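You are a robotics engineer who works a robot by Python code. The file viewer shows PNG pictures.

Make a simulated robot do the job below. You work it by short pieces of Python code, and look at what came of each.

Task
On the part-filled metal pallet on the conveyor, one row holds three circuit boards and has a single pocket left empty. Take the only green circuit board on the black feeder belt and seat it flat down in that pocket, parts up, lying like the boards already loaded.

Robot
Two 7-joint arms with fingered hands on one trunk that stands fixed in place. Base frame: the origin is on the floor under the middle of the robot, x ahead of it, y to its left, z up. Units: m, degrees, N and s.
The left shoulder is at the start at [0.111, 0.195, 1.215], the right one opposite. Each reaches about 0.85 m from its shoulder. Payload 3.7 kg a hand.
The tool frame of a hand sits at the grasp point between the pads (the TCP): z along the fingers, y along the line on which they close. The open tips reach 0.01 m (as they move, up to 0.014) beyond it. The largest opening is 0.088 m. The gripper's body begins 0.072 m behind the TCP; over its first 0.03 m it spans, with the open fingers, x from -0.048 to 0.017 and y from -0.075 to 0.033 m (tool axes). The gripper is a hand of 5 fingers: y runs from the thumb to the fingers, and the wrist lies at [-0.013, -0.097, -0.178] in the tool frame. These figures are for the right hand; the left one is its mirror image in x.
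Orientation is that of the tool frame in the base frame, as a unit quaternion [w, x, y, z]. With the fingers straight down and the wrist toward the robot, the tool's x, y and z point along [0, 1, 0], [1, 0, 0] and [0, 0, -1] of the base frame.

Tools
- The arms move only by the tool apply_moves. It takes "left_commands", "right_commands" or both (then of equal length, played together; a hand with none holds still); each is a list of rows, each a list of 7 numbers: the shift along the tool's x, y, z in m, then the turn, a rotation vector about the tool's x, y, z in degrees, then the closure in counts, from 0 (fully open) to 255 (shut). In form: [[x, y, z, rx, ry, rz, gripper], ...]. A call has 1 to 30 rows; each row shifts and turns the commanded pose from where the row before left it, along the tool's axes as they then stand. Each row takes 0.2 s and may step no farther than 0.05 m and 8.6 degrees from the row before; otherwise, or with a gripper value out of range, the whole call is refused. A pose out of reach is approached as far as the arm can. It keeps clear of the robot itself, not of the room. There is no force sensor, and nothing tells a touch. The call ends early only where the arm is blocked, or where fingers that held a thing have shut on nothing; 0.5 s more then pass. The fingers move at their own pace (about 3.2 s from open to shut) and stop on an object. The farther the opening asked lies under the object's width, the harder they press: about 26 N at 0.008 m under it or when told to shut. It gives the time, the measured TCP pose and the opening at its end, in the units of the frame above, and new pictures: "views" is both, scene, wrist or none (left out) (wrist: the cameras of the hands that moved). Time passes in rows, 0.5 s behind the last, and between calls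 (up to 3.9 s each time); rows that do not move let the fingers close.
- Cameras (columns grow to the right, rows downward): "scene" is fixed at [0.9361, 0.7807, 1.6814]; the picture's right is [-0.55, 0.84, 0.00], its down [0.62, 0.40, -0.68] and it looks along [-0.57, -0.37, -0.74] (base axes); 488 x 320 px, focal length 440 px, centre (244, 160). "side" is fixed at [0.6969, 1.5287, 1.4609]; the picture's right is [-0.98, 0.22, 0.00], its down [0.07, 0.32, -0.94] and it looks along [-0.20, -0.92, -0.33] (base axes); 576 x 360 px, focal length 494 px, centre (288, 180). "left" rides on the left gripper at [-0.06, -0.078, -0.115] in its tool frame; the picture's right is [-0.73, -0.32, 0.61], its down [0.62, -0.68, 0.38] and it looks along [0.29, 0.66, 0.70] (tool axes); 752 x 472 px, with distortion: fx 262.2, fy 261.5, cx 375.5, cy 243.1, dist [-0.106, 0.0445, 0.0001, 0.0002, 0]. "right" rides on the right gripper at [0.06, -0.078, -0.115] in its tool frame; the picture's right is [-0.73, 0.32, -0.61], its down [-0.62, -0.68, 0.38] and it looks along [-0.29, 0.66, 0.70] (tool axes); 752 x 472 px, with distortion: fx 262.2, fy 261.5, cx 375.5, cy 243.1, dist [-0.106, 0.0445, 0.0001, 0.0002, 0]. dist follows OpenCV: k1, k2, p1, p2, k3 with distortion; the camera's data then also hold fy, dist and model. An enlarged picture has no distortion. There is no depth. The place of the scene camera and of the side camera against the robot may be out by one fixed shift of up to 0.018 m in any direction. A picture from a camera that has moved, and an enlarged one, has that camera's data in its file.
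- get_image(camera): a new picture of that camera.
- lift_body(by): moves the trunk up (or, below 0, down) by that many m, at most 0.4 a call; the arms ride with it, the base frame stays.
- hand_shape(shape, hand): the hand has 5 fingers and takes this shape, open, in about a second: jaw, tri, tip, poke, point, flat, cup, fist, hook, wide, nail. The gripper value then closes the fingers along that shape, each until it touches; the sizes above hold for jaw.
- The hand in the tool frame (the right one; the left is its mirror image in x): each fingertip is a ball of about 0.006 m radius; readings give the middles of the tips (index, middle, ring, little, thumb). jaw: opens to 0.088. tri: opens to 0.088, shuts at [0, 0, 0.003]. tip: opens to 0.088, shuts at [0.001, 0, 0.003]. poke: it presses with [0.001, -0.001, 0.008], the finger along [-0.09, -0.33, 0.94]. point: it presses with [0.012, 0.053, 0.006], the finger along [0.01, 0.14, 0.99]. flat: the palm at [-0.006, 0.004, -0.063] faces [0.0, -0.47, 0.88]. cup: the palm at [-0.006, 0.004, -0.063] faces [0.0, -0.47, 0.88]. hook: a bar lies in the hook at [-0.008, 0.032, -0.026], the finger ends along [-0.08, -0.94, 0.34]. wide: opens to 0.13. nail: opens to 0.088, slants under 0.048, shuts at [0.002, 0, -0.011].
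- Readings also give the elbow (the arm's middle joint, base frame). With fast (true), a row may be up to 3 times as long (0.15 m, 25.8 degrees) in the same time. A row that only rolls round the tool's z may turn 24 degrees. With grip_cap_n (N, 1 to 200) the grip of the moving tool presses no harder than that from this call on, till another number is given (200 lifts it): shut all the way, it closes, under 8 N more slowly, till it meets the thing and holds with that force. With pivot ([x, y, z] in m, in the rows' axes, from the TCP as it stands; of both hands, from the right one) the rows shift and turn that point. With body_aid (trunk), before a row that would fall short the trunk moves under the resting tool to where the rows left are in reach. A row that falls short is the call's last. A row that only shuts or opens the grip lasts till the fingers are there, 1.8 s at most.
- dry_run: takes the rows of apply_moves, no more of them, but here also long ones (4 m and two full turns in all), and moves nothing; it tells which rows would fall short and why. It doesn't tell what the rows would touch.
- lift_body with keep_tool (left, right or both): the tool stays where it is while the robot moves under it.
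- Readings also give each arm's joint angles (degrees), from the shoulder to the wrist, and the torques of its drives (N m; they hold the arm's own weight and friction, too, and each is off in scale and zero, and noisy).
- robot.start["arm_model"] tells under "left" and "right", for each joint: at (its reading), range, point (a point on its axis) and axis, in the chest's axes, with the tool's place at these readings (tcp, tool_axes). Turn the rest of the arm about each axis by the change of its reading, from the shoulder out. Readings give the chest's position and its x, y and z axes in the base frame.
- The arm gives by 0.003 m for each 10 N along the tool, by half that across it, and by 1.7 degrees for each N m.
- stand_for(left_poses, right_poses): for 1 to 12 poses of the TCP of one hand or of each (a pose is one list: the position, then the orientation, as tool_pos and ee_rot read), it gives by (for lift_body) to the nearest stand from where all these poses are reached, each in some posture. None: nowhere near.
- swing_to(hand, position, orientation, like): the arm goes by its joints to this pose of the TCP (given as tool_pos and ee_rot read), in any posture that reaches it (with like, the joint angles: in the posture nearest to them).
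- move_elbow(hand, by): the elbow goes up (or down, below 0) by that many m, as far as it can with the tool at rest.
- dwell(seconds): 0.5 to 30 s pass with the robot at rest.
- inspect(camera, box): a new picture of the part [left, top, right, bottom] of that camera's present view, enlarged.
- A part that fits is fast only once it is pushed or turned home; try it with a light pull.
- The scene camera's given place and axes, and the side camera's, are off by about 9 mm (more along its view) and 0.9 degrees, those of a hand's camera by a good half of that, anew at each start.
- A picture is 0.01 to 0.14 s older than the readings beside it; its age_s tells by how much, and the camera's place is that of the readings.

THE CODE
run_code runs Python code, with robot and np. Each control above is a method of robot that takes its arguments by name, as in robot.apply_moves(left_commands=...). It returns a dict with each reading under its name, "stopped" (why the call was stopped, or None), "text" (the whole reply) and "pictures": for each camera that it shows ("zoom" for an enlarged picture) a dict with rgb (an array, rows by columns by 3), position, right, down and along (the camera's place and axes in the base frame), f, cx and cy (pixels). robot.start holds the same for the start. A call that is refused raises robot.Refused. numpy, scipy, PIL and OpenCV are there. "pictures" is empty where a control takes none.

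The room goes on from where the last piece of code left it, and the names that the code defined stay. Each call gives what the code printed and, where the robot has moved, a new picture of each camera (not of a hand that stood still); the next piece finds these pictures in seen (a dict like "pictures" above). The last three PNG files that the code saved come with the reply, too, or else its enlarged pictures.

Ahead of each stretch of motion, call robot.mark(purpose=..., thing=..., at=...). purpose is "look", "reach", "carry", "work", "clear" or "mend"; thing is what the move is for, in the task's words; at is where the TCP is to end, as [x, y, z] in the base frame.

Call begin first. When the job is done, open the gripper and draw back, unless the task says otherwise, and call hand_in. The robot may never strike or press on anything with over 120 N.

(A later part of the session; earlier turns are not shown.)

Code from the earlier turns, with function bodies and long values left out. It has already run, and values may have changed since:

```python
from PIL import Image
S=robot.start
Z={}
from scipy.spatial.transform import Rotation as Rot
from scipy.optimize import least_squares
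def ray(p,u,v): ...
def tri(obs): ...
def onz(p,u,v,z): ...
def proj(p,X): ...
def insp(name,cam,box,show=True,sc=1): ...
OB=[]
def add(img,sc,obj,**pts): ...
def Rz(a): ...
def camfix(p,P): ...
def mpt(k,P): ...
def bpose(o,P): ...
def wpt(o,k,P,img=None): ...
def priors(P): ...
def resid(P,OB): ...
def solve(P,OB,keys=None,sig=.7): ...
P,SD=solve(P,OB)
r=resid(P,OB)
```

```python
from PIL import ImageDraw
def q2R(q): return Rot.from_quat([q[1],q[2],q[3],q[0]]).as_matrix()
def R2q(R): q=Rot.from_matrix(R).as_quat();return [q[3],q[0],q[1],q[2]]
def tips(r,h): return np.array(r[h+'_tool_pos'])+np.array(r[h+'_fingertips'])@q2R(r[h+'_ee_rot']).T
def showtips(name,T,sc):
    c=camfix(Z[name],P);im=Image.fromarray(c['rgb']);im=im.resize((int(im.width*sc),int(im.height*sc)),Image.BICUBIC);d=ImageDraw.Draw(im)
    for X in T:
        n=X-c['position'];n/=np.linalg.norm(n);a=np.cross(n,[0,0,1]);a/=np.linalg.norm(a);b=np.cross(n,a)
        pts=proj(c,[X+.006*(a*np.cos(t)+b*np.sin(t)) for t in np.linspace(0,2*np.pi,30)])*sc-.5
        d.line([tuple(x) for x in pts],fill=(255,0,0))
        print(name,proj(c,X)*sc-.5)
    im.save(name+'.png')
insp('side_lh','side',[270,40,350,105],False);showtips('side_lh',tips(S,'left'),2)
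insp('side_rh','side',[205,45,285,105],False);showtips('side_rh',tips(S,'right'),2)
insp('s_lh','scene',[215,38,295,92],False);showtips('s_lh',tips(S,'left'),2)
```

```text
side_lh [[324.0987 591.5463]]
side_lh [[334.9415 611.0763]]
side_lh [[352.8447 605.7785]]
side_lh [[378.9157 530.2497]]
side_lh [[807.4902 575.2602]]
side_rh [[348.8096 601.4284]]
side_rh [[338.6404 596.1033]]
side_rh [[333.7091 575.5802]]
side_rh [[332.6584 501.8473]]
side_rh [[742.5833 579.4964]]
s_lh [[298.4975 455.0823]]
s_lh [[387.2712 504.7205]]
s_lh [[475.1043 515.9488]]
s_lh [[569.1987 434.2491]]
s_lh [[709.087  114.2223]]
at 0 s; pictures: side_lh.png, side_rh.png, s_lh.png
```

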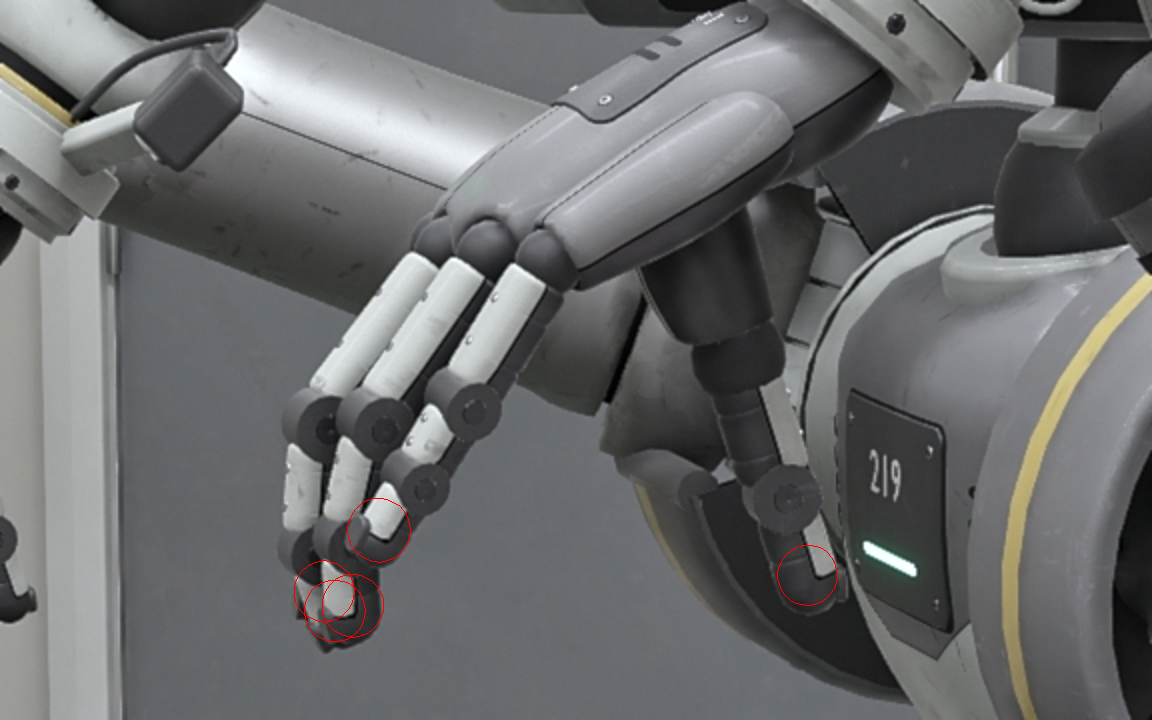

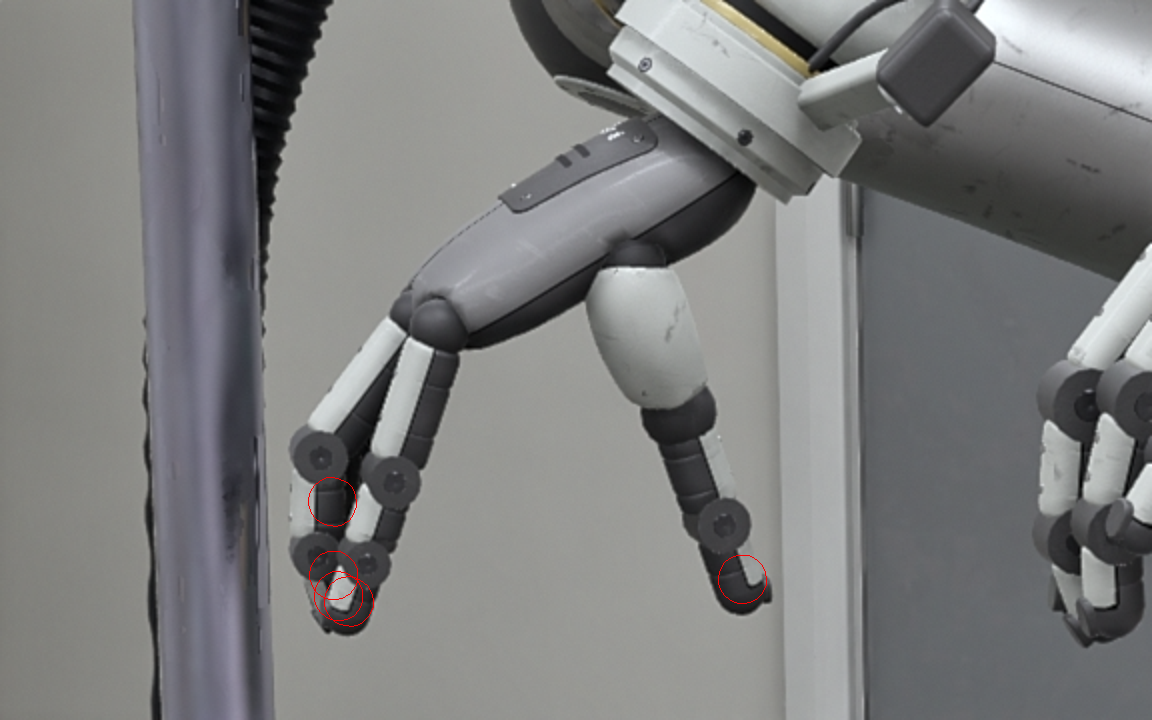

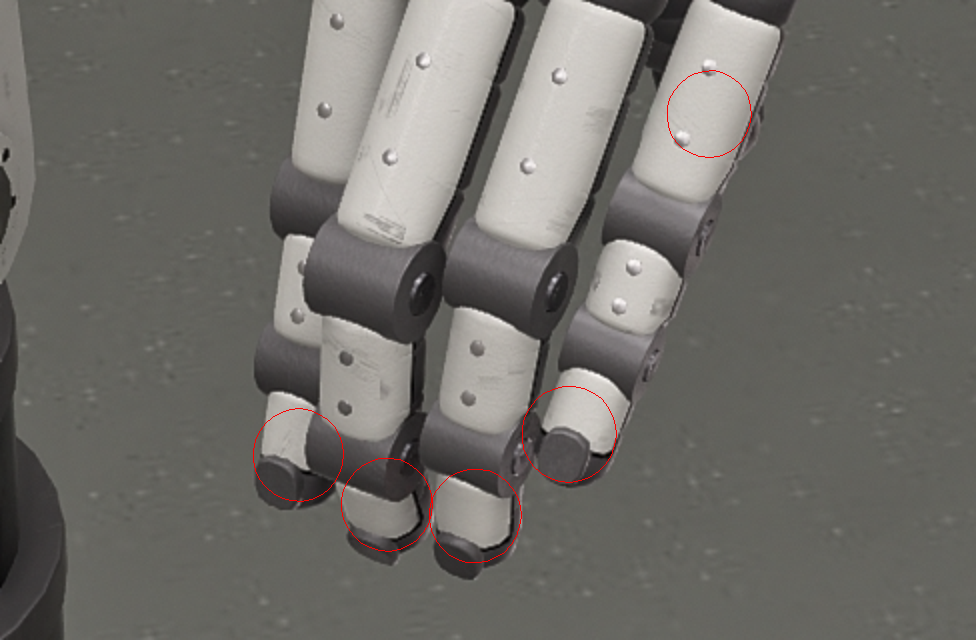

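```python
insp('l_f','left',[290,195,400,280],False);showtips('l_f',tips(S,'left'),1.5)
insp('l_t','left',[350,320,460,410],False);showtips('l_t',tips(S,'left'),1.5)
insp('s_rh','scene',[5,10,95,70],False);showtips('s_rh',tips(S,'right'),2)
R0=np.array([[0,1,0],[1,0,0],[0,0,-1.]])
def Rt(yaw): return Rz(np.radians(yaw))@R0
for off in (0,90,-90):
    poses=[[.4497,.7628,1.02]+R2q(Rt(32.1+off)),[.4497,.7628,1.10]+R2q(Rt(32.1+off)),[.596,.426,.858]+R2q(Rt(45+off)),[.596,.426,1.05]+R2q(Rt(45+off))]
    print(off,robot.stand_for(left_poses=[[float(x) for x in p] for p in poses])['text'])
```

```text
l_f [[716.1567 343.4465]]
l_f [[606.1786 445.0502]]
l_f [[482.1349 526.609 ]]
l_f [[253.342  566.8451]]
l_f [[1154.066  1537.0667]]
l_t [[ 247.7735 -616.3467]]
l_t [[ 150.1901 -526.194 ]]
l_t [[  40.1266 -453.827 ]]
l_t [[-162.8808 -418.1257]]
l_t [[636.3292 442.7494]]
s_rh [[339.3176 554.4193]]
s_rh [[282.2238 536.4044]]
s_rh [[228.846  498.5918]]
s_rh [[154.2755 392.0662]]
s_rh [[742.8482 287.8327]]
0 by: -0.1
90 by: -0.1
-90 by: None
at 0 s; pictures: scene, side, l_f.png, l_t.png, s_rh.png
```

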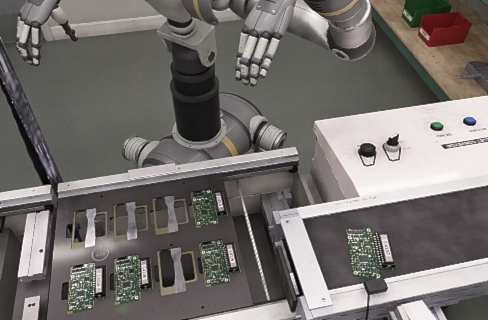

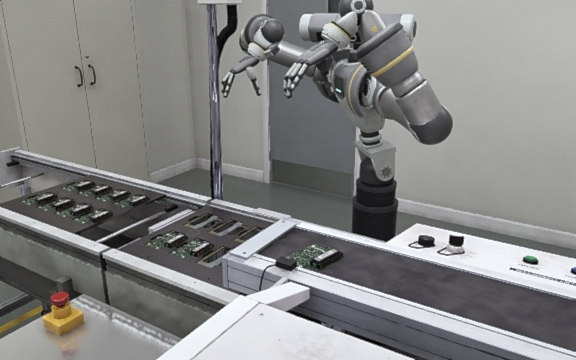

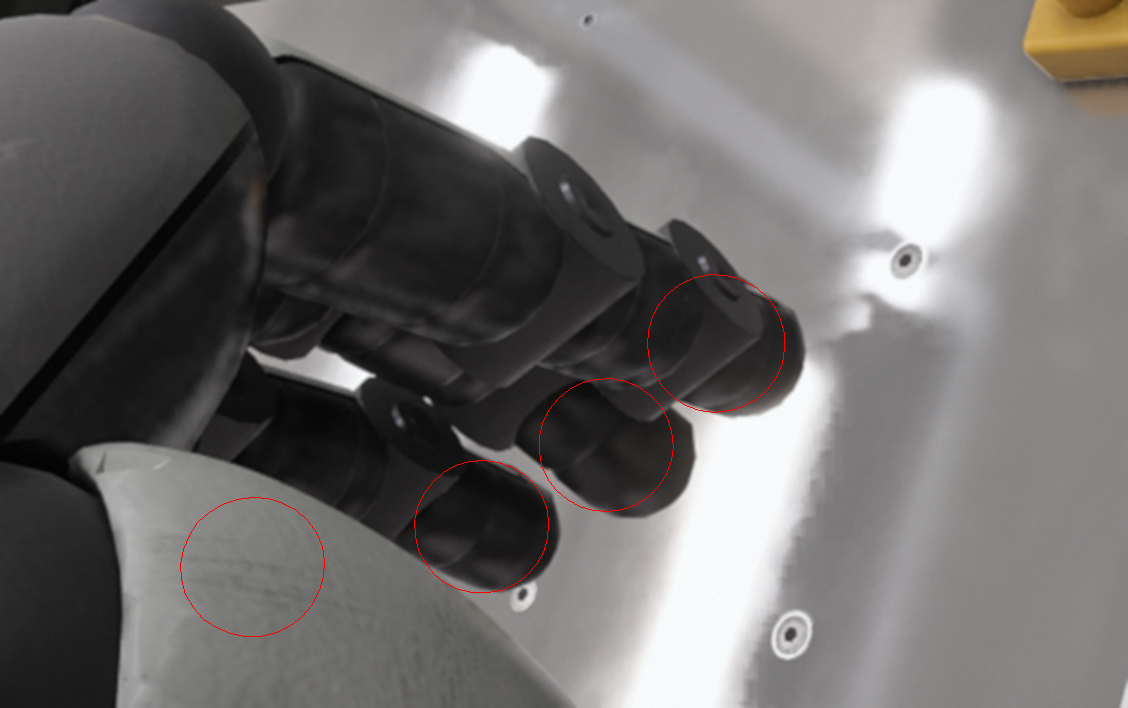

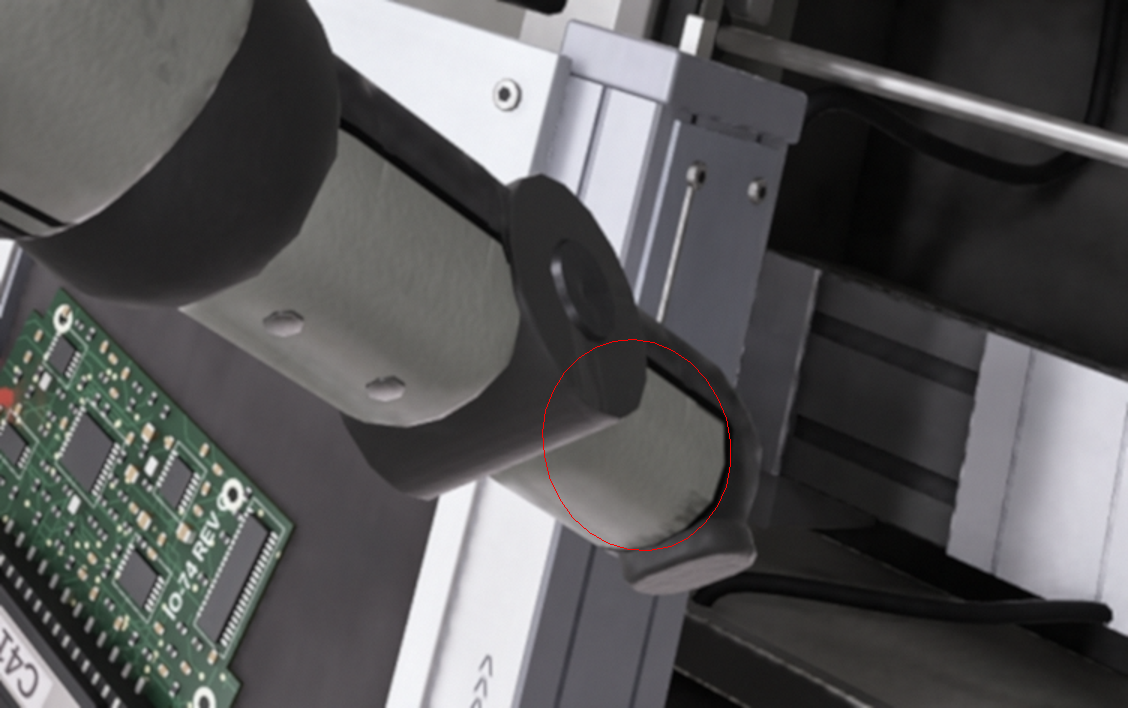

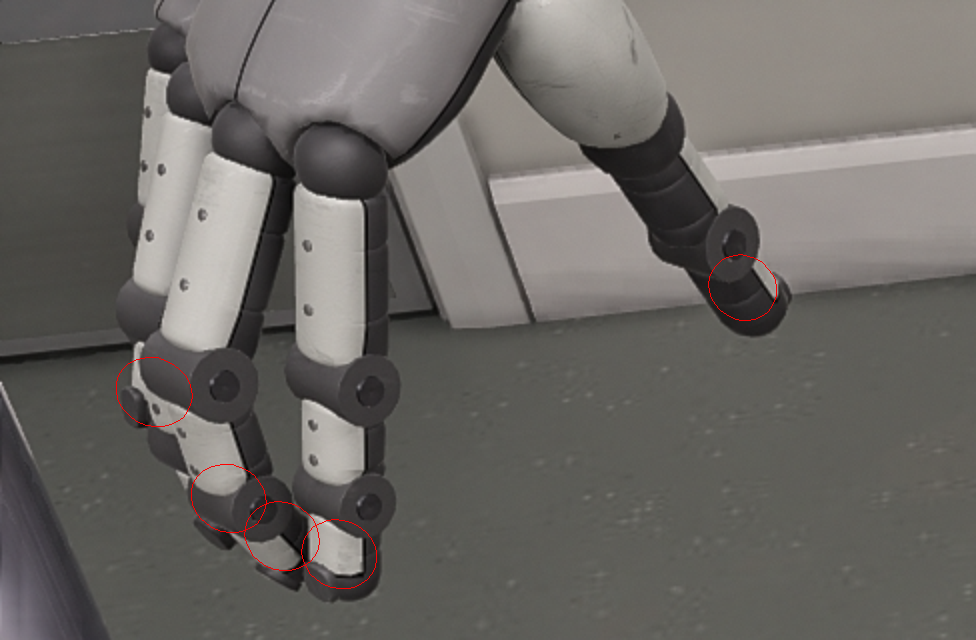

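```python
TL=tips(S,'left');TR=tips(S,'right')
FO=[('side_lh',2,TL[4],809,583),('side_rh',2,TR[4],741,587),('side_rh',2,TR[0],348,609),('s_rh',2,TR[4],752,302),('s_rh',2,TR[0],343,565),
('l_f',1.5,TL[0],735,348),('l_f',1.5,TL[1],626,451),('l_f',1.5,TL[2],493,525),('l_t',1.5,TL[4],666,458)]
pri0=priors
def fres(P):
    r=[]
    for n,sc,X,u,v in FO:
        c=camfix(Z[n],P);r.append((proj(c,X)[0]-((u+.5)/sc,(v+.5)/sc))*((X-c['position'])@c['along'])/c['f'])
    return np.array(r)
def priors(P): return np.r_[pri0(P),fres(P).ravel()/.0007]
P,SD=solve(P,OB)
print(fres(P))
for k in sorted(P):
    if k[0]!='m':print(k,P[k],SD[k])
def tri(obs):
    A=np.zeros((3,3));b=np.zeros(3);rs=[]
    for n,u,v in obs:
        o,d=ray(camfix(Z[n],P),u,v);M=np.eye(3)-np.outer(d,d);A+=M;b+=M@o;rs.append((o,M))
    X=np.linalg.solve(A,b)
    return X.round(4),[round(float(np.linalg.norm(M@(X-o))),4) for o,M in rs]
for c in S['pictures']: Z['S'+c]=dict(S['pictures'][c],cam=c)
tb,Rb=bpose('b',P)
for nm,o in {'sensor top corner':[('s_b2',318,304),('side_b2',106,221)],'sensor top far':[('s_board',311,272),('side_b2',52,263)],'pole':[('Sscene',48,183),('Sside',219,200)],'stop screw':[('s_belt',151,278),('side_pocket',443,202),('l_t',337,63)]}.items():
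    X,e=tri(o);print(nm,X,e,Rb.T@(X-tb))
def row(p0,Ra,p1,Rb_,g): return [float(x) for x in np.r_[Ra.T@(np.array(p1)-p0),np.degrees(Rot.from_matrix(Ra.T@Rb_).as_rotvec()),g]]
p0=np.array(S['left_tool_pos']);Ra=q2R(S['left_ee_rot'])
for off in (0,90):
    W=[(p0,Ra),(np.array([.45,.763,1.10]),Rt(32+off)),(np.array([.45,.763,1.02]),Rt(32+off)),(np.array([.45,.763,1.08]),Rt(32+off)),(np.array([.596,.426,1.06]),Rt(45+off)),(np.array([.596,.426,.93]),Rt(45+off)),(np.array([.596,.426,.858]),Rt(45+off))]
    print(off,robot.dry_run(left_commands=[row(*W[i],*W[i+1],0) for i in range(len(W)-1)])['text'])
```

```text
[[-0.0003  0.0001]
 [ 0.0002 -0.    ]
 [ 0.0001  0.0001]
 [-0.001  -0.0008]
 [ 0.0003 -0.0001]
 [-0.0001  0.0004]
 [-0.0002  0.0002]
 [ 0.0006  0.0009]
 [-0.0005 -0.0009]]
K [-0.0362  0.0302 -0.0112  0.0109  0.0087] [0.0002 0.0002 0.0001 0.0001 0.0001]
L [0.0265 0.0055 0.0138] [0.0001 0.     0.0001]
cam_left [-0.0031 -0.0028 -0.0079  0.0085 -0.0022 -0.0003] [0.0004 0.0004 0.0005 0.0016 0.0013 0.0015]
cam_right [-0.0015 -0.0007  0.0043 -0.0037 -0.0021 -0.0071] [0.001  0.0013 0.0009 0.0021 0.0019 0.002 ]
cam_scene [ 0.0017 -0.0072 -0.0011  0.0076  0.0012  0.0048] [0.0036 0.0034 0.0044 0.001  0.0019 0.0014]
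cam_side [-0.0027  0.0068  0.0005 -0.0017  0.0024  0.0037] [0.0035 0.0036 0.0047 0.0008 0.0019 0.0009]
h1 [0.576  0.3608 0.8509] [0.0006 0.0006 0.0013]
h2 [0.6528 0.504  0.8508] [0.0009 0.0007 0.0013]
h3 [0.7938 0.3628 0.8508] [0.001  0.0008 0.0013]
p35 [0.5318 0.4903 0.7853] [0.0007 0.0006 0.0027]
p49 [0.6613 0.3608 0.7858] [0.0007 0.0007 0.0025]
p56 [0.726 0.296 0.785] [0.0007 0.0008 0.0025]
p63 [0.4276 0.386  0.7845] [0.0005 0.0005 0.0025]
pb [0.4504 0.7631 0.5593] [0.001  0.0011 0.0022]
shift [-0.0065  0.0003 -0.004 ] [0.0041 0.0042 0.0038]
zb [1.01] [0.0009]
zp [0.8493] [0.0013]
sensor top corner [0.5088 0.779  1.0273] [0.0001, 0.0001] [ 0.0579 -0.0175  0.0173]
sensor top far [0.5222 0.7913 1.0266] [0.0005, 0.0005] [ 0.0758 -0.0142  0.0166]
pole [ 0.5873 -0.0339  0.8291] [0.0078, 0.0078] [-0.3068 -0.7482 -0.1809]
stop screw [0.559  0.6624 0.9544] [0.0441, 0.0425, 0.0435] [ 0.0386 -0.143  -0.0556]
0 every row is in reach
left fingertips at the last pose, as now bent (base frame): [[0.634, 0.457, 0.857], [0.625, 0.468, 0.856], [0.615, 0.478, 0.859], [0.604, 0.485, 0.875], [0.56, 0.391, 0.858]]
90 left hand would fall short: row 6 (row 6: joint 1, 2 at its end (1 is at the shoulder); short by 0.041 m and 0.0 degrees; another posture of the arm reaches the last pose; with body_aid the robot looks for a place from which the rows are in reach)
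left fingertips at the last pose, as now bent (base frame): [[0.565, 0.464, 0.857], [0.554, 0.455, 0.856], [0.544, 0.445, 0.859], [0.536, 0.434, 0.875], [0.631, 0.391, 0.858]]
at 0 s; pictures: scene, side
```

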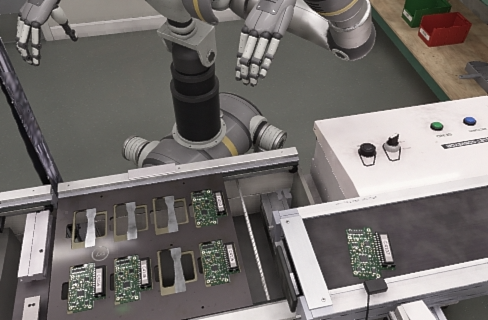

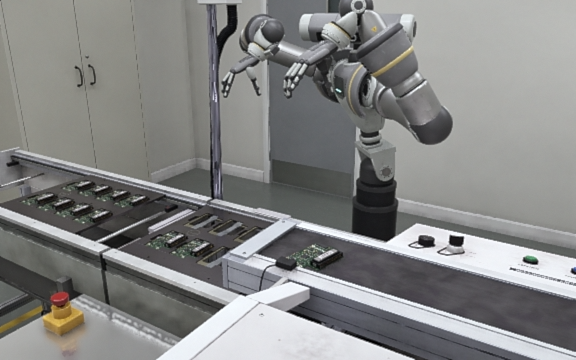

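```python
from scipy.spatial.transform import Slerp
CMD={'p':np.array(S['left_tool_pos']),'R':q2R(S['left_ee_rot']),'g':0}
def bez(pts,n):
    pts=[np.array(p,float) for p in pts];t=np.linspace(0,1,400)[:,None];q=[np.tile(p,(400,1)) for p in pts]
    while len(q)>1:q=[(1-t)*a+t*b for a,b in zip(q,q[1:])]
    c=q[0];s=np.r_[0,np.cumsum(np.linalg.norm(np.diff(c,axis=0),axis=1))];s=s/max(s[-1],1e-9) if s[-1]>1e-9 else t[:,0]
    e=(1-np.cos(np.pi*np.arange(1,n+1)/n))/2
    return np.stack([np.interp(e,s,c[:,i]) for i in range(3)],1),e
def plan(via,R1,g,n,rspan=(0,1)):
    ps,e=bez([CMD['p']]+via,n);sl=Slerp([0,1],Rot.from_matrix([CMD['R'],R1]))
    rows=[];p,R=CMD['p'],CMD['R']
    for q,t in zip(ps,e):
        Rn=sl(np.clip((t-rspan[0])/(rspan[1]-rspan[0]),0,1)).as_matrix();rows.append(row(p,R,q,Rn,g));p,R=q,Rn
    return rows,p,R
def rep(r):
    print('stopped',r['stopped'],'t',r['clock'])
    for k in ['left_tool_pos','left_ee_rot','left_width','left_fingertips','left_joint angles','left_joint torques','left_elbow','chest position']:print(k,r.get(k))
    print('cmd',CMD['p'],'err',np.array(r['left_tool_pos'])-CMD['p'],np.degrees(Rot.from_matrix(q2R(r['left_ee_rot'])@CMD['R'].T).as_rotvec()))
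def go(via,R1,g,n,rspan=(0,1),**kw):
    rows,p,R=plan(via,R1,g,n,rspan)
    r=robot.apply_moves(left_commands=rows,**kw);CMD.update(p=p,R=R,g=g);rep(r);return r
tb,Rb=bpose('b',P)
G=tb+Rb@np.array([-.003,-.001,.0098]);print(G)
robot.mark(purpose='reach',thing='green circuit board on the feeder belt',at=[float(x) for x in G])
r=robot.hand_shape(shape='tri',hand='left');rep(r)
ft=np.array(r['left_fingertips']);G=tb+Rb@np.array([-.003,-(ft[0,0]+ft[1,0])/2,.0098])
r1=go([G+[0,-.02,.16],G+[0,0,.035]],Rb@R0,26,14,rspan=(0,.85))
```

```text
[0.4484 0.7606 1.0198]
stopped None t 0.9
left_tool_pos [0.4053, 0.4684, 1.2677]
left_ee_rot [0.0, 0.707, 0.707, 0.0]
left_width 0.0866
left_fingertips [[-0.0064, 0.0487, 0.0018], [0.0065, 0.0501, 0.0035], [0.0214, -0.0066, -0.0421], [0.0308, -0.0078, -0.0465], [-0.0003, -0.0498, 0.0016]]
left_joint angles [19.0, 82.3, 46.9, 109.9, 89.3, -108.2, 15.0]
left_joint torques [4.82, 14.7, 4.73, -0.25, -0.09, 0.72, 0.13]
left_elbow [0.1335, 0.5311, 1.1949]
chest position [0.0911, 0.0003, 1.2195]
cmd [0.4052 0.4686 1.2677] err [ 0.0001 -0.0002  0.    ] [0. 0. 0.]
stopped None t 4.1
left_tool_pos [0.4473, 0.7609, 1.0573]
left_ee_rot [0.0, 0.485, 0.874, -0.001]
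left_width 0.0802
left_fingertips [[-0.0066, 0.0433, 0.0047], [0.0069, 0.0446, 0.0035], [0.0214, -0.0061, -0.0459], [0.0316, -0.0073, -0.0518], [0.0005, -0.0459, 0.0029]]
left_joint angles [15.0, 75.4, 28.7, 61.1, 63.8, -72.4, -5.4]
left_joint torques [5.13, 19.57, 5.83, 3.73, -0.01, 0.72, 0.22]
left_elbow [0.1434, 0.5213, 1.1461]
chest position [0.0909, 0.0003, 1.2198]
cmd [0.4479 0.7614 1.0548] err [-0.0006 -0.0005  0.0025] [-0.1003  0.0555 -0.0998]
at 4 s; pictures: scene, left, side
```

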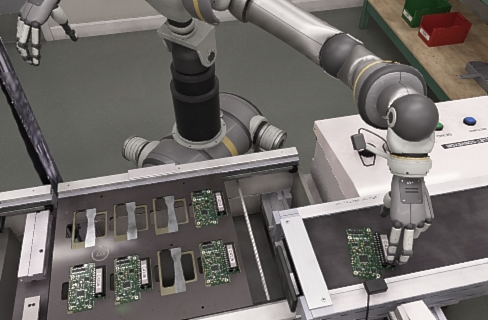

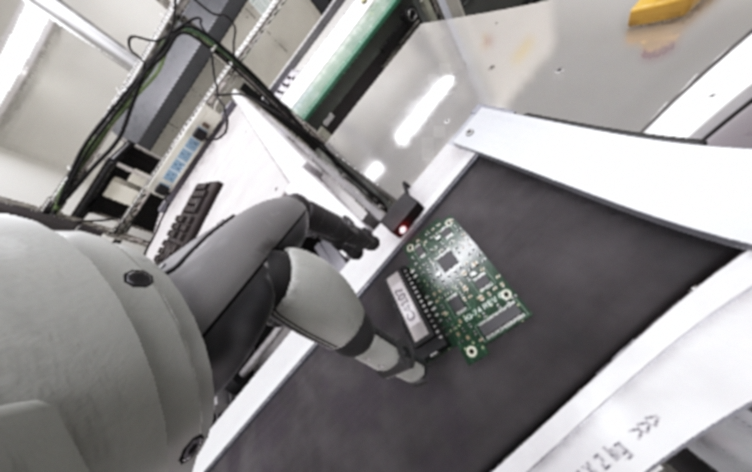

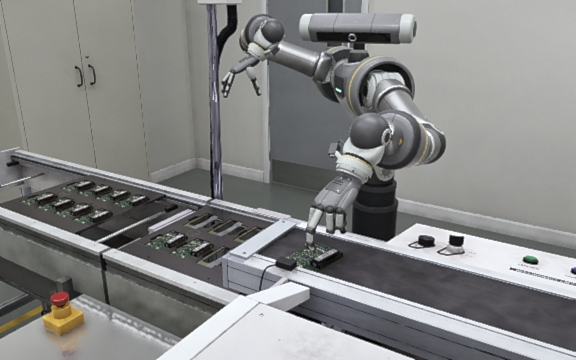

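```python
def now():
    r=robot.get_image(camera='left');return r
r=now();print(r.keys());
if 'left_tool_pos' in r: rep(r)
print(r['pictures']['left']['position'],seen['left']['position'])
def overlay(name,sc,pts={},T=[],lines=[]):
    c=camfix(Z[name],P);im=Image.fromarray(c['rgb']);im=im.resize((int(im.width*sc),int(im.height*sc)),Image.BICUBIC);d=ImageDraw.Draw(im)
    for X in T:
        n=X-c['position'];n/=np.linalg.norm(n);a=np.cross(n,[0,0,1]);a/=np.linalg.norm(a);b=np.cross(n,a)
        q=proj(c,[X+.006*(a*np.cos(t)+b*np.sin(t)) for t in np.linspace(0,2*np.pi,30)])*sc-.5
        d.line([tuple(x) for x in q],fill=(255,0,0));print(name,'tip',(proj(c,X)[0]*sc-.5).round(1))
    for L in lines: d.line([tuple(x) for x in proj(c,L)*sc-.5],fill=(0,255,255))
    o={}
    for k,X in pts.items():
        u,v=proj(c,X)[0]*sc-.5;d.line([(u-4,v),(u+4,v)],fill=(255,0,0));d.line([(u,v-4),(u,v+4)],fill=(255,0,0));o[k]=(round(u),round(v))
    print(name,o);im.save(name+'.png')
KS=['A','B','C','D','L1','L2','L3','L4']
bp={k:wpt('b',k,P) for k in KS}
rr=r if 'left_tool_pos' in r else r1
T=tips(rr,'left')[[0,1,4]]
insp('l_g1','left',[340,205,545,390],False);overlay('l_g1',2,bp,T)
insp('side_g1','side',[275,215,371,275],False);overlay('side_g1',2,bp,T)
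insp('s_g1','scene',[340,222,424,278],False);overlay('s_g1',2,bp,T)
```

```text
dict_keys(['stopped', 'text', 'taken', 'pictures'])
[0.4128 0.6676 1.1704] [0.4128 0.6676 1.1704]
l_g1 tip [381.3 194.1]
l_g1 tip [309.1 241.3]
l_g1 tip [590.7 829.5]
l_g1 {'A': (1058, 445), 'B': (887, 728), 'C': (768, 94), 'D': (579, 215), 'L1': (671, 634), 'L2': (605, 679), 'L3': (463, 369), 'L4': (515, 327)}
side_g1 tip [403.5 375. ]
side_g1 tip [465.9 400.9]
side_g1 tip [830.2 192. ]
side_g1 {'A': (460, 375), 'B': (703, 415), 'C': (154, 522), 'D': (304, 618), 'L1': (698, 406), 'L2': (753, 430), 'L3': (523, 549), 'L4': (468, 523)}
s_g1 tip [595.  425.7]
s_g1 tip [695.  431.1]
s_g1 tip [522.7 -94.9]
s_g1 {'A': (117, 179), 'B': (335, 91), 'C': (187, 581), 'D': (445, 616), 'L1': (469, 145), 'L2': (540, 145), 'L3': (613, 450), 'L4': (538, 448)}
at 4 s; pictures: l_g1.png, side_g1.png, s_g1.png
```

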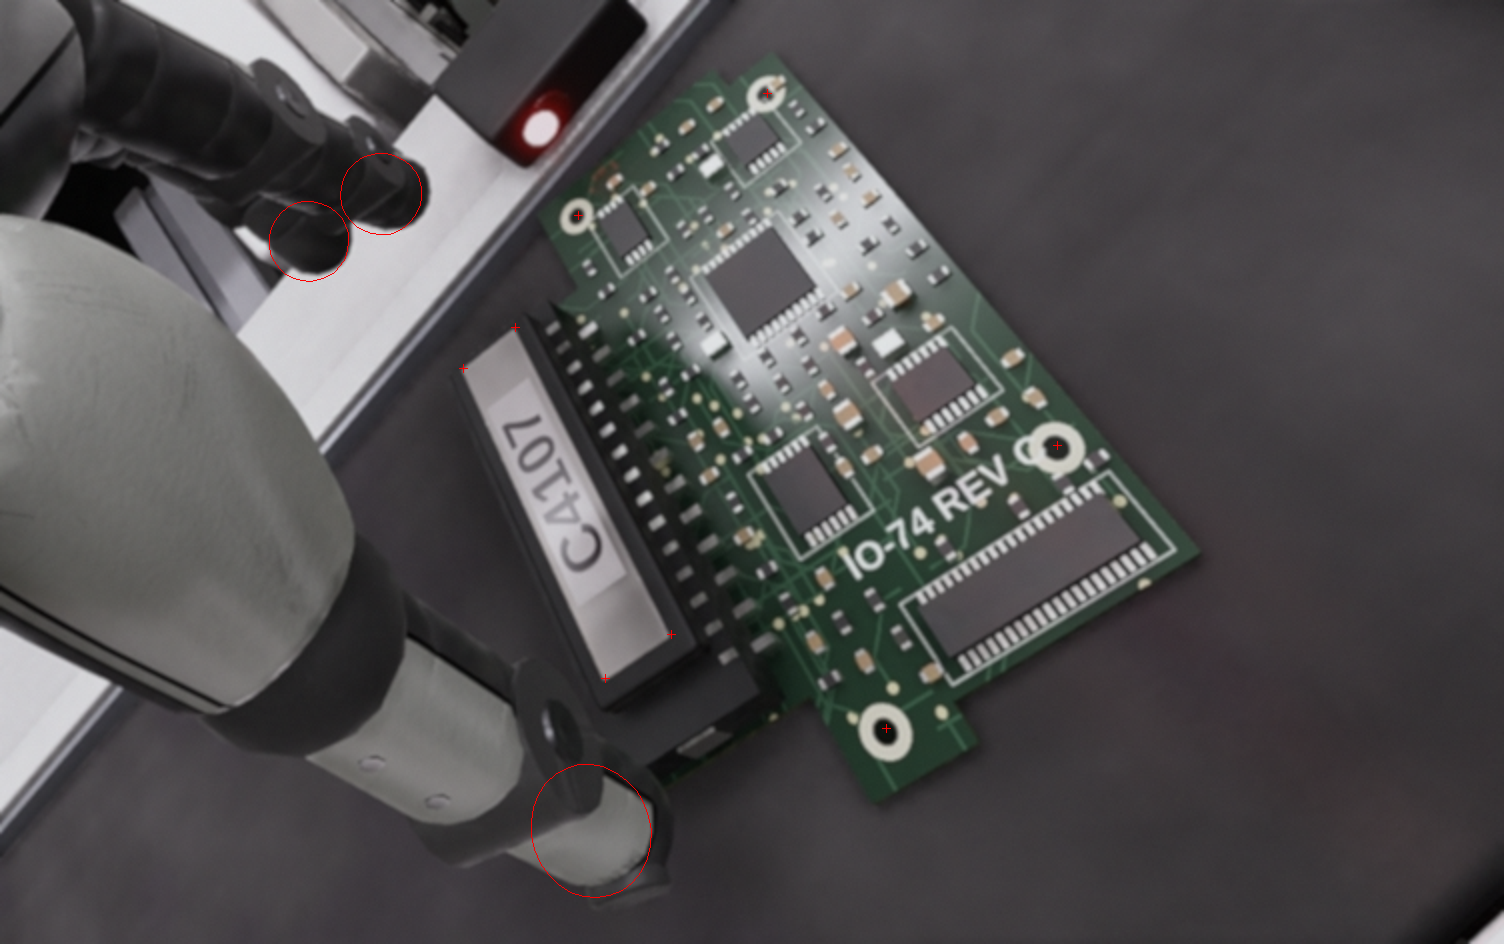

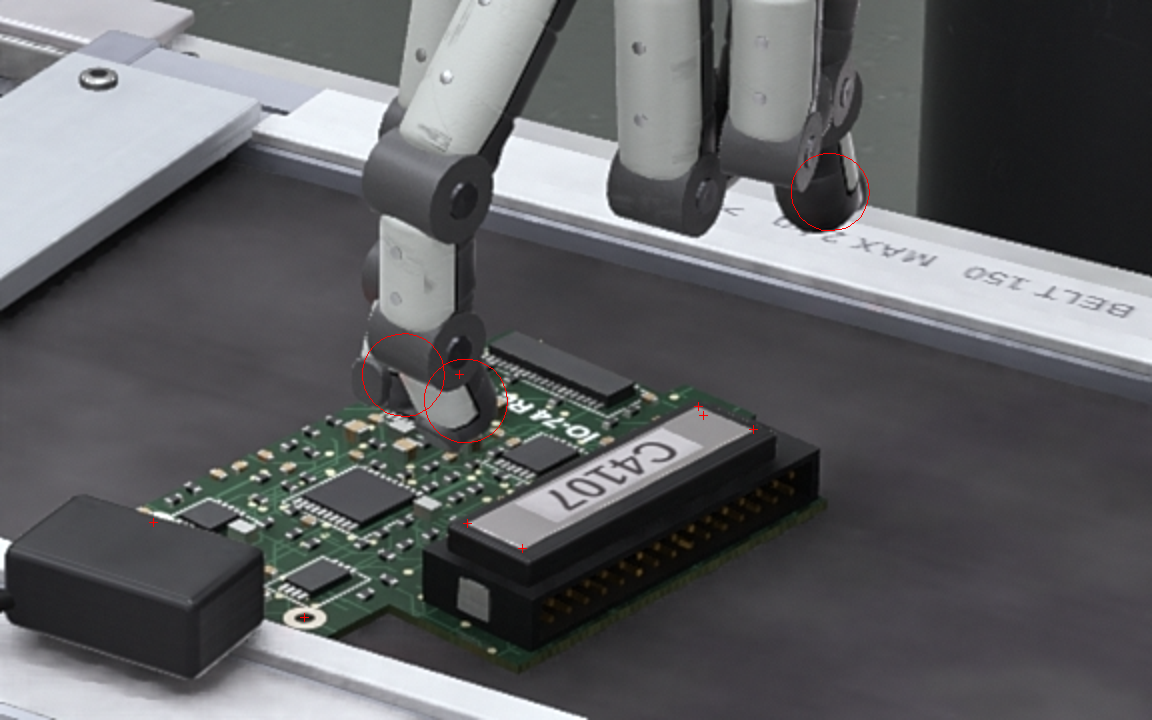

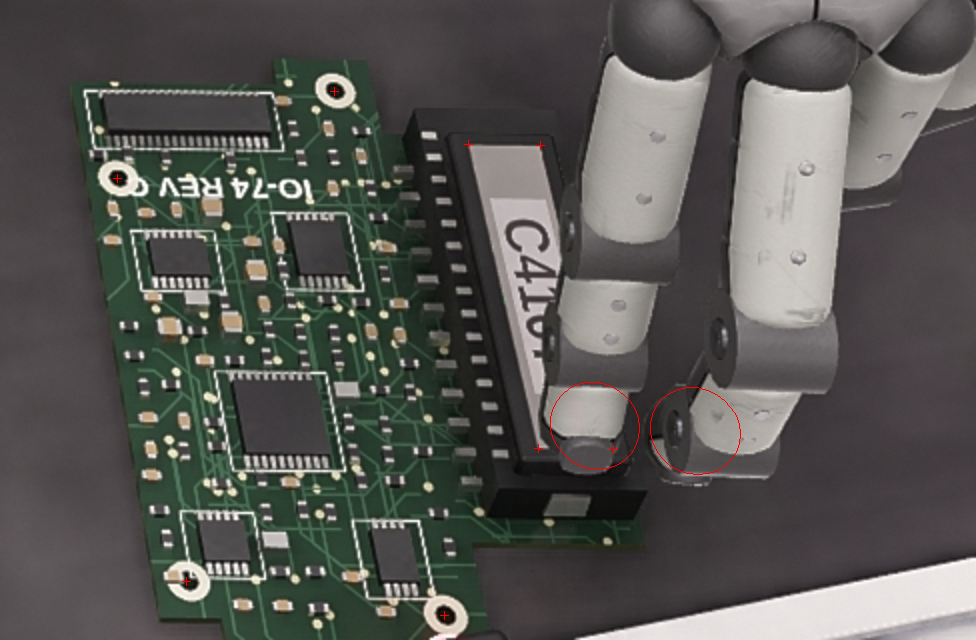

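```python
add('l_g1',2,'b',A=(1057,448),B=(885,731),C=(766,94),D=(576,216),L1=(671,635),L2=(605,680),L3=(462,369),L4=(515,328))
def camR(p):
    R=np.stack([p['right'],p['down'],p['along']],1);U,_,Vt=np.linalg.svd(R);return U@Vt
Rs=q2R(S['left_ee_rot']);Rct=Rs.T@camR(S['pictures']['left']);pct=Rs.T@(S['pictures']['left']['position']-S['left_tool_pos'])
def tcp_from(p):
    R=camR(p)@Rct.T;return p['position']-R@pct,R
print(pct,tcp_from(Z['l_g1'])[0])
P,SD=solve(P,OB);print(P['pb'],P['zb'],P['p35'],P['p49'],P['zp'],P['cam_left'])
tb,Rb=bpose('b',P)
G=tb+Rb@np.array([-.0022,-.0003,.0113]);print(G)
robot.mark(purpose='reach',thing='green circuit board on the feeder belt',at=[float(x) for x in G])
r2=go([G],Rb@R0,26,6)
print(tcp_from(now()['pictures']['left'])[0])
print((tips(r2,'left')-tb)@Rb)
T=tips(r2,'left')[[0,1,4]];bp={k:wpt('b',k,P) for k in KS}
insp('l_g2','left',[335,185,570,400],False);overlay('l_g2',2,bp,T)
insp('side_g2','side',[285,230,361,275],False);overlay('side_g2',2,bp,T)
insp('s_g2','scene',[340,224,424,280],False);overlay('s_g2',2,bp,T)
```

```text
[-0.06   -0.0785 -0.1137] [0.4479 0.7599 1.0567]
[0.4502 0.7631 0.5598] [1.0101] [0.5316 0.4904 0.7859] [0.6612 0.361  0.7864] [0.8495] [-0.0031 -0.0029 -0.008   0.0081 -0.0025 -0.0004]
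[0.4485 0.7617 1.0214]
stopped None t 5.6
left_tool_pos [0.4488, 0.7606, 1.0225]
left_ee_rot [-0.001, 0.485, 0.874, 0.001]
left_width 0.0798
left_fingertips [[-0.007, 0.0439, 0.0038], [0.0069, 0.0446, 0.0035], [0.0214, -0.0061, -0.0459], [0.0316, -0.0073, -0.0518], [0.0005, -0.0459, 0.0029]]
left_joint angles [13.5, 72.1, 29.2, 61.2, 62.1, -69.6, -6.1]
left_joint torques [4.98, 19.47, 5.99, 3.91, 0.05, 0.63, 0.2]
left_elbow [0.1372, 0.5121, 1.1285]
chest position [0.0908, 0.0003, 1.2198]
cmd [0.4485 0.7617 1.0214] err [ 0.0003 -0.0011  0.0011] [ 0.1558  0.0448 -0.125 ]
[0.4488 0.7613 1.0227]
[[ 0.0414 -0.0085  0.0086]
 [ 0.0421  0.0054  0.0089]
 [-0.0086  0.0199  0.0583]
 [-0.0098  0.0301  0.0643]
 [-0.0484 -0.0008  0.0094]]
l_g2 tip [396.5 245.9]
l_g2 tip [337.  292.2]
l_g2 tip [584.8 794.9]
l_g2 {'A': (910, 408), 'B': (735, 696), 'C': (641, 81), 'D': (464, 205), 'L1': (522, 602), 'L2': (459, 647), 'L3': (344, 349), 'L4': (393, 307)}
side_g2 tip [333.9 526.8]
side_g2 tip [417.2 568.1]
side_g2 tip [873.4 290.8]
side_g2 {'A': (429, 265), 'B': (737, 316), 'C': (43, 451), 'D': (233, 572), 'L1': (731, 305), 'L2': (800, 335), 'L3': (509, 485), 'L4': (439, 452)}
s_g2 tip [530.3 534.3]
s_g2 tip [627.4 539. ]
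s_g2 tip [465.5  20. ]
s_g2 {'A': (117, 156), 'B': (335, 68), 'C': (187, 558), 'D': (445, 593), 'L1': (469, 122), 'L2': (540, 123), 'L3': (613, 427), 'L4': (538, 426)}
at 6 s; pictures: scene, left, side, l_g2.png, side_g2.png, s_g2.png
```

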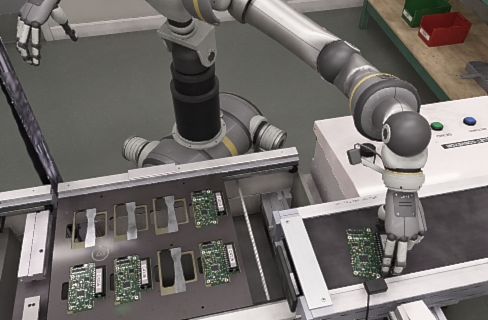

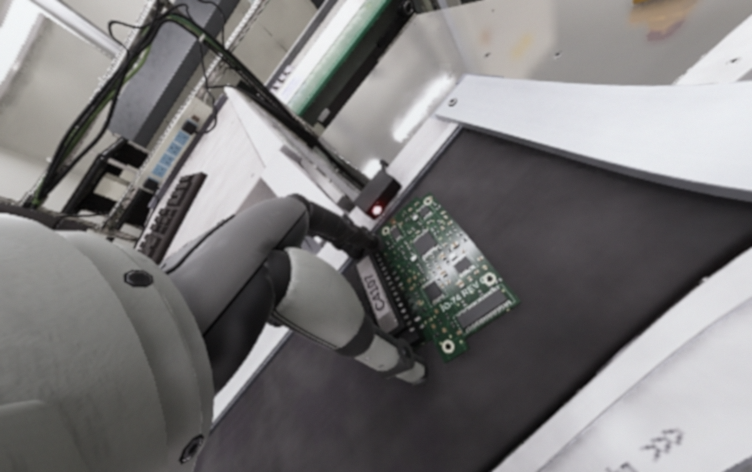

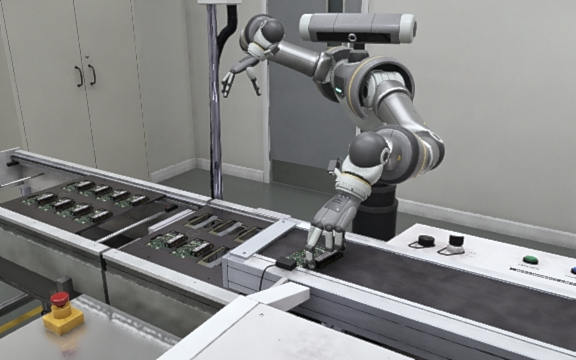

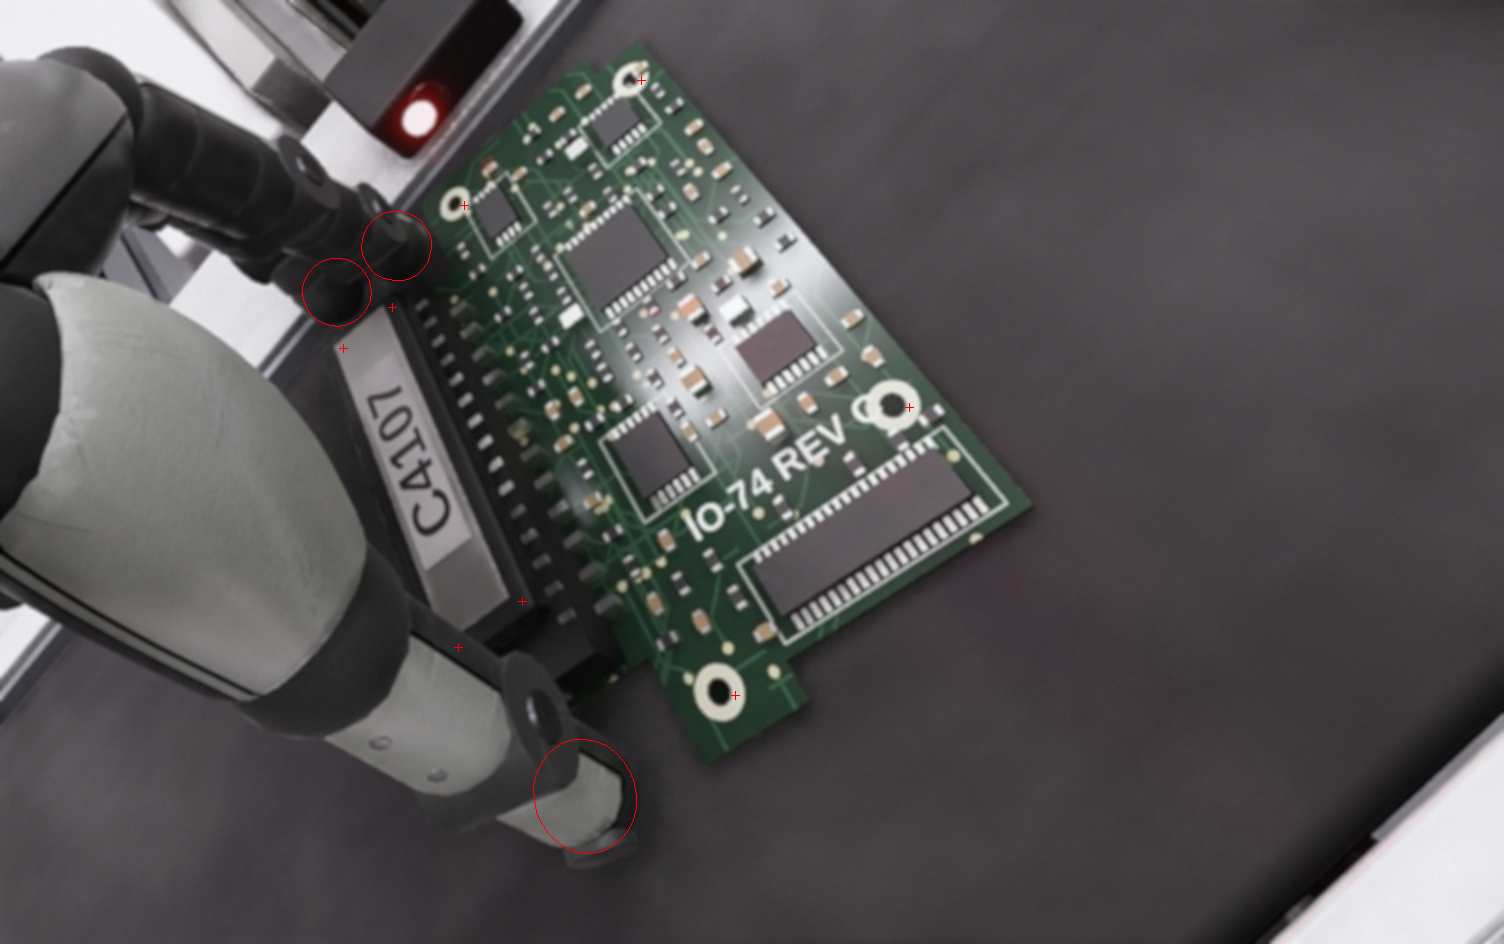

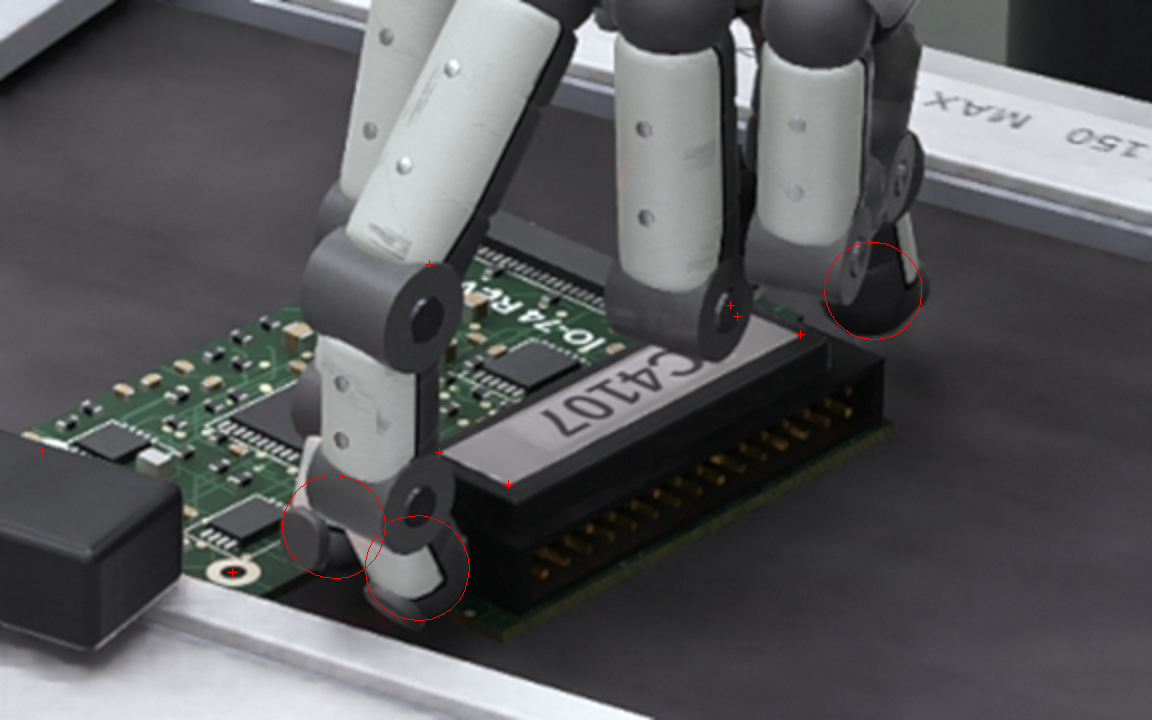

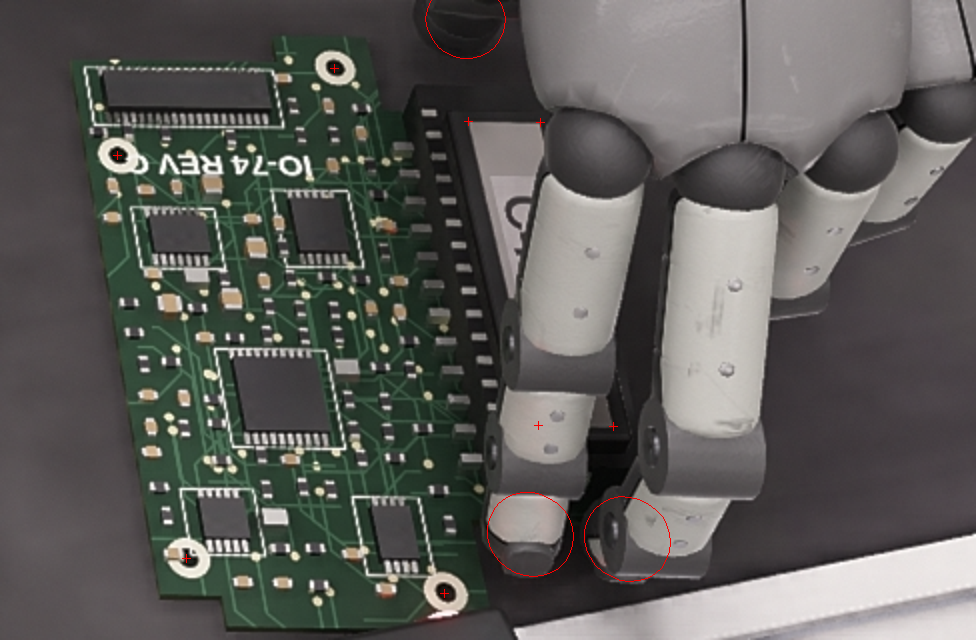

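```python
add('l_g2',2,'b',A=(893,405),B=(719,692),C=(630,80),D=(455,203),L1=(508,598),L3=(334,347),L4=(383,306))
for n in Z:
    if Z[n]['cam']=='left': Z[n]['st']={'l_g1':'1','l_g2':'2'}.get(n,'0')
for s in '012':P['n'+s]=np.zeros(6)
camfix0=camfix
def camfix(p,P):
    if 'st' in p and 'n'+p['st'] in P:
        e=P['n'+p['st']];t,R=tcp_from(p);dR=Rot.from_rotvec(e[3:]).as_matrix()
        p=dict(p,position=t+e[:3]+dR@(p['position']-t),right=dR@p['right'],down=dR@p['down'],along=dR@p['along'])
    return camfix0(p,P)
def tcp_fit(name,P):
    p=Z[name];e=P['n'+p['st']];t,R=tcp_from(p);return t+e[:3],Rot.from_rotvec(e[3:]).as_matrix()@R
def priors(P):
    return np.r_[pri0(P),fres(P).ravel()/.0009,np.concatenate([P[k]/np.r_[[.0006]*3,[np.radians(.15)]*3] for k in P if k[0]=='n'])]
P,SD=solve(P,OB)
print(np.sqrt((resid(P,OB)**2).mean()))
for k in sorted(P):
    if k[0] not in 'mh':print(k,P[k],SD[k])
tb,Rb=bpose('b',P)
t,R=tcp_fit('l_g2',P);print('tcp',t,Rb.T@(t-tb));print((t+np.array(r2['left_fingertips'])@R.T-tb)@Rb)
X,e=tri([('side_g2',436,143),('s_g2',229,9.5)]);print('thumb',Rb.T@(X-tb),e)
X,e=tri([('side_g2',209,284),('l_g2',169,143)]);print('middle',Rb.T@(X-tb),e)
X,e=tri([('s_g2',262,267),('l_g2',202,123)]);print('index',Rb.T@(X-tb),e)
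```

```text
0.45732731782716984
K [-0.0363  0.0302 -0.0112  0.011   0.0087] [0.0002 0.0001 0.0001 0.0001 0.0001]
L [0.0265 0.0055 0.0138] [0.0001 0.     0.0001]
cam_left [-0.0026 -0.003  -0.008   0.0065 -0.0025 -0.    ] [0.0007 0.0006 0.0007 0.0023 0.0022 0.0021]
cam_right [-0.0014 -0.0005  0.0043 -0.0034 -0.0024 -0.007 ] [0.001  0.0013 0.0009 0.0019 0.0018 0.0018]
cam_scene [ 0.0016 -0.0073 -0.0013  0.0075  0.0011  0.0047] [0.0036 0.0034 0.0044 0.001  0.0017 0.0011]
cam_side [-0.0026  0.0069 -0.     -0.0018  0.0024  0.0035] [0.0035 0.0035 0.0045 0.0008 0.0014 0.0008]
n0 [ 0.0001  0.0002  0.0004 -0.0002 -0.0014 -0.001 ] [0.0005 0.0005 0.0005 0.0022 0.0021 0.0018]
n1 [ 0.0002  0.0007  0.0003 -0.0007  0.0006  0.0001] [0.0004 0.0004 0.0004 0.0025 0.0024 0.0019]
n2 [-0.0002 -0.001  -0.0004  0.0005 -0.0002  0.0003] [0.0004 0.0004 0.0004 0.0024 0.0024 0.0019]
p35 [0.5318 0.4906 0.7855] [0.0005 0.0005 0.0023]
p49 [0.6614 0.361  0.786 ] [0.0005 0.0007 0.002 ]
p56 [0.7261 0.2962 0.7852] [0.0006 0.0008 0.0021]
p63 [0.4275 0.3862 0.7847] [0.0005 0.0005 0.0021]
pb [0.4503 0.7636 0.5595] [0.0007 0.0007 0.0018]
shift [-0.0065  0.0009 -0.0038] [0.0038 0.0041 0.0038]
zb [1.0099] [0.0007]
zp [0.849] [0.0009]
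tcp [0.4486 0.7603 1.0223] [-0.0032 -0.0019  0.0124]
[[ 0.0407 -0.009   0.0086]
 [ 0.0415  0.0048  0.0089]
 [-0.0091  0.0195  0.0583]
 [-0.0103  0.0297  0.0642]
 [-0.0491 -0.0012  0.0095]]
thumb [-0.0491 -0.0018  0.0094] [0.0003, 0.0003]
middle [0.0416 0.0041 0.0084] [0.0007, 0.0007]
index [ 0.0405 -0.0097  0.0068] [0.0007, 0.0007]
at 6 s; pictures: none, as the robot has not moved
```

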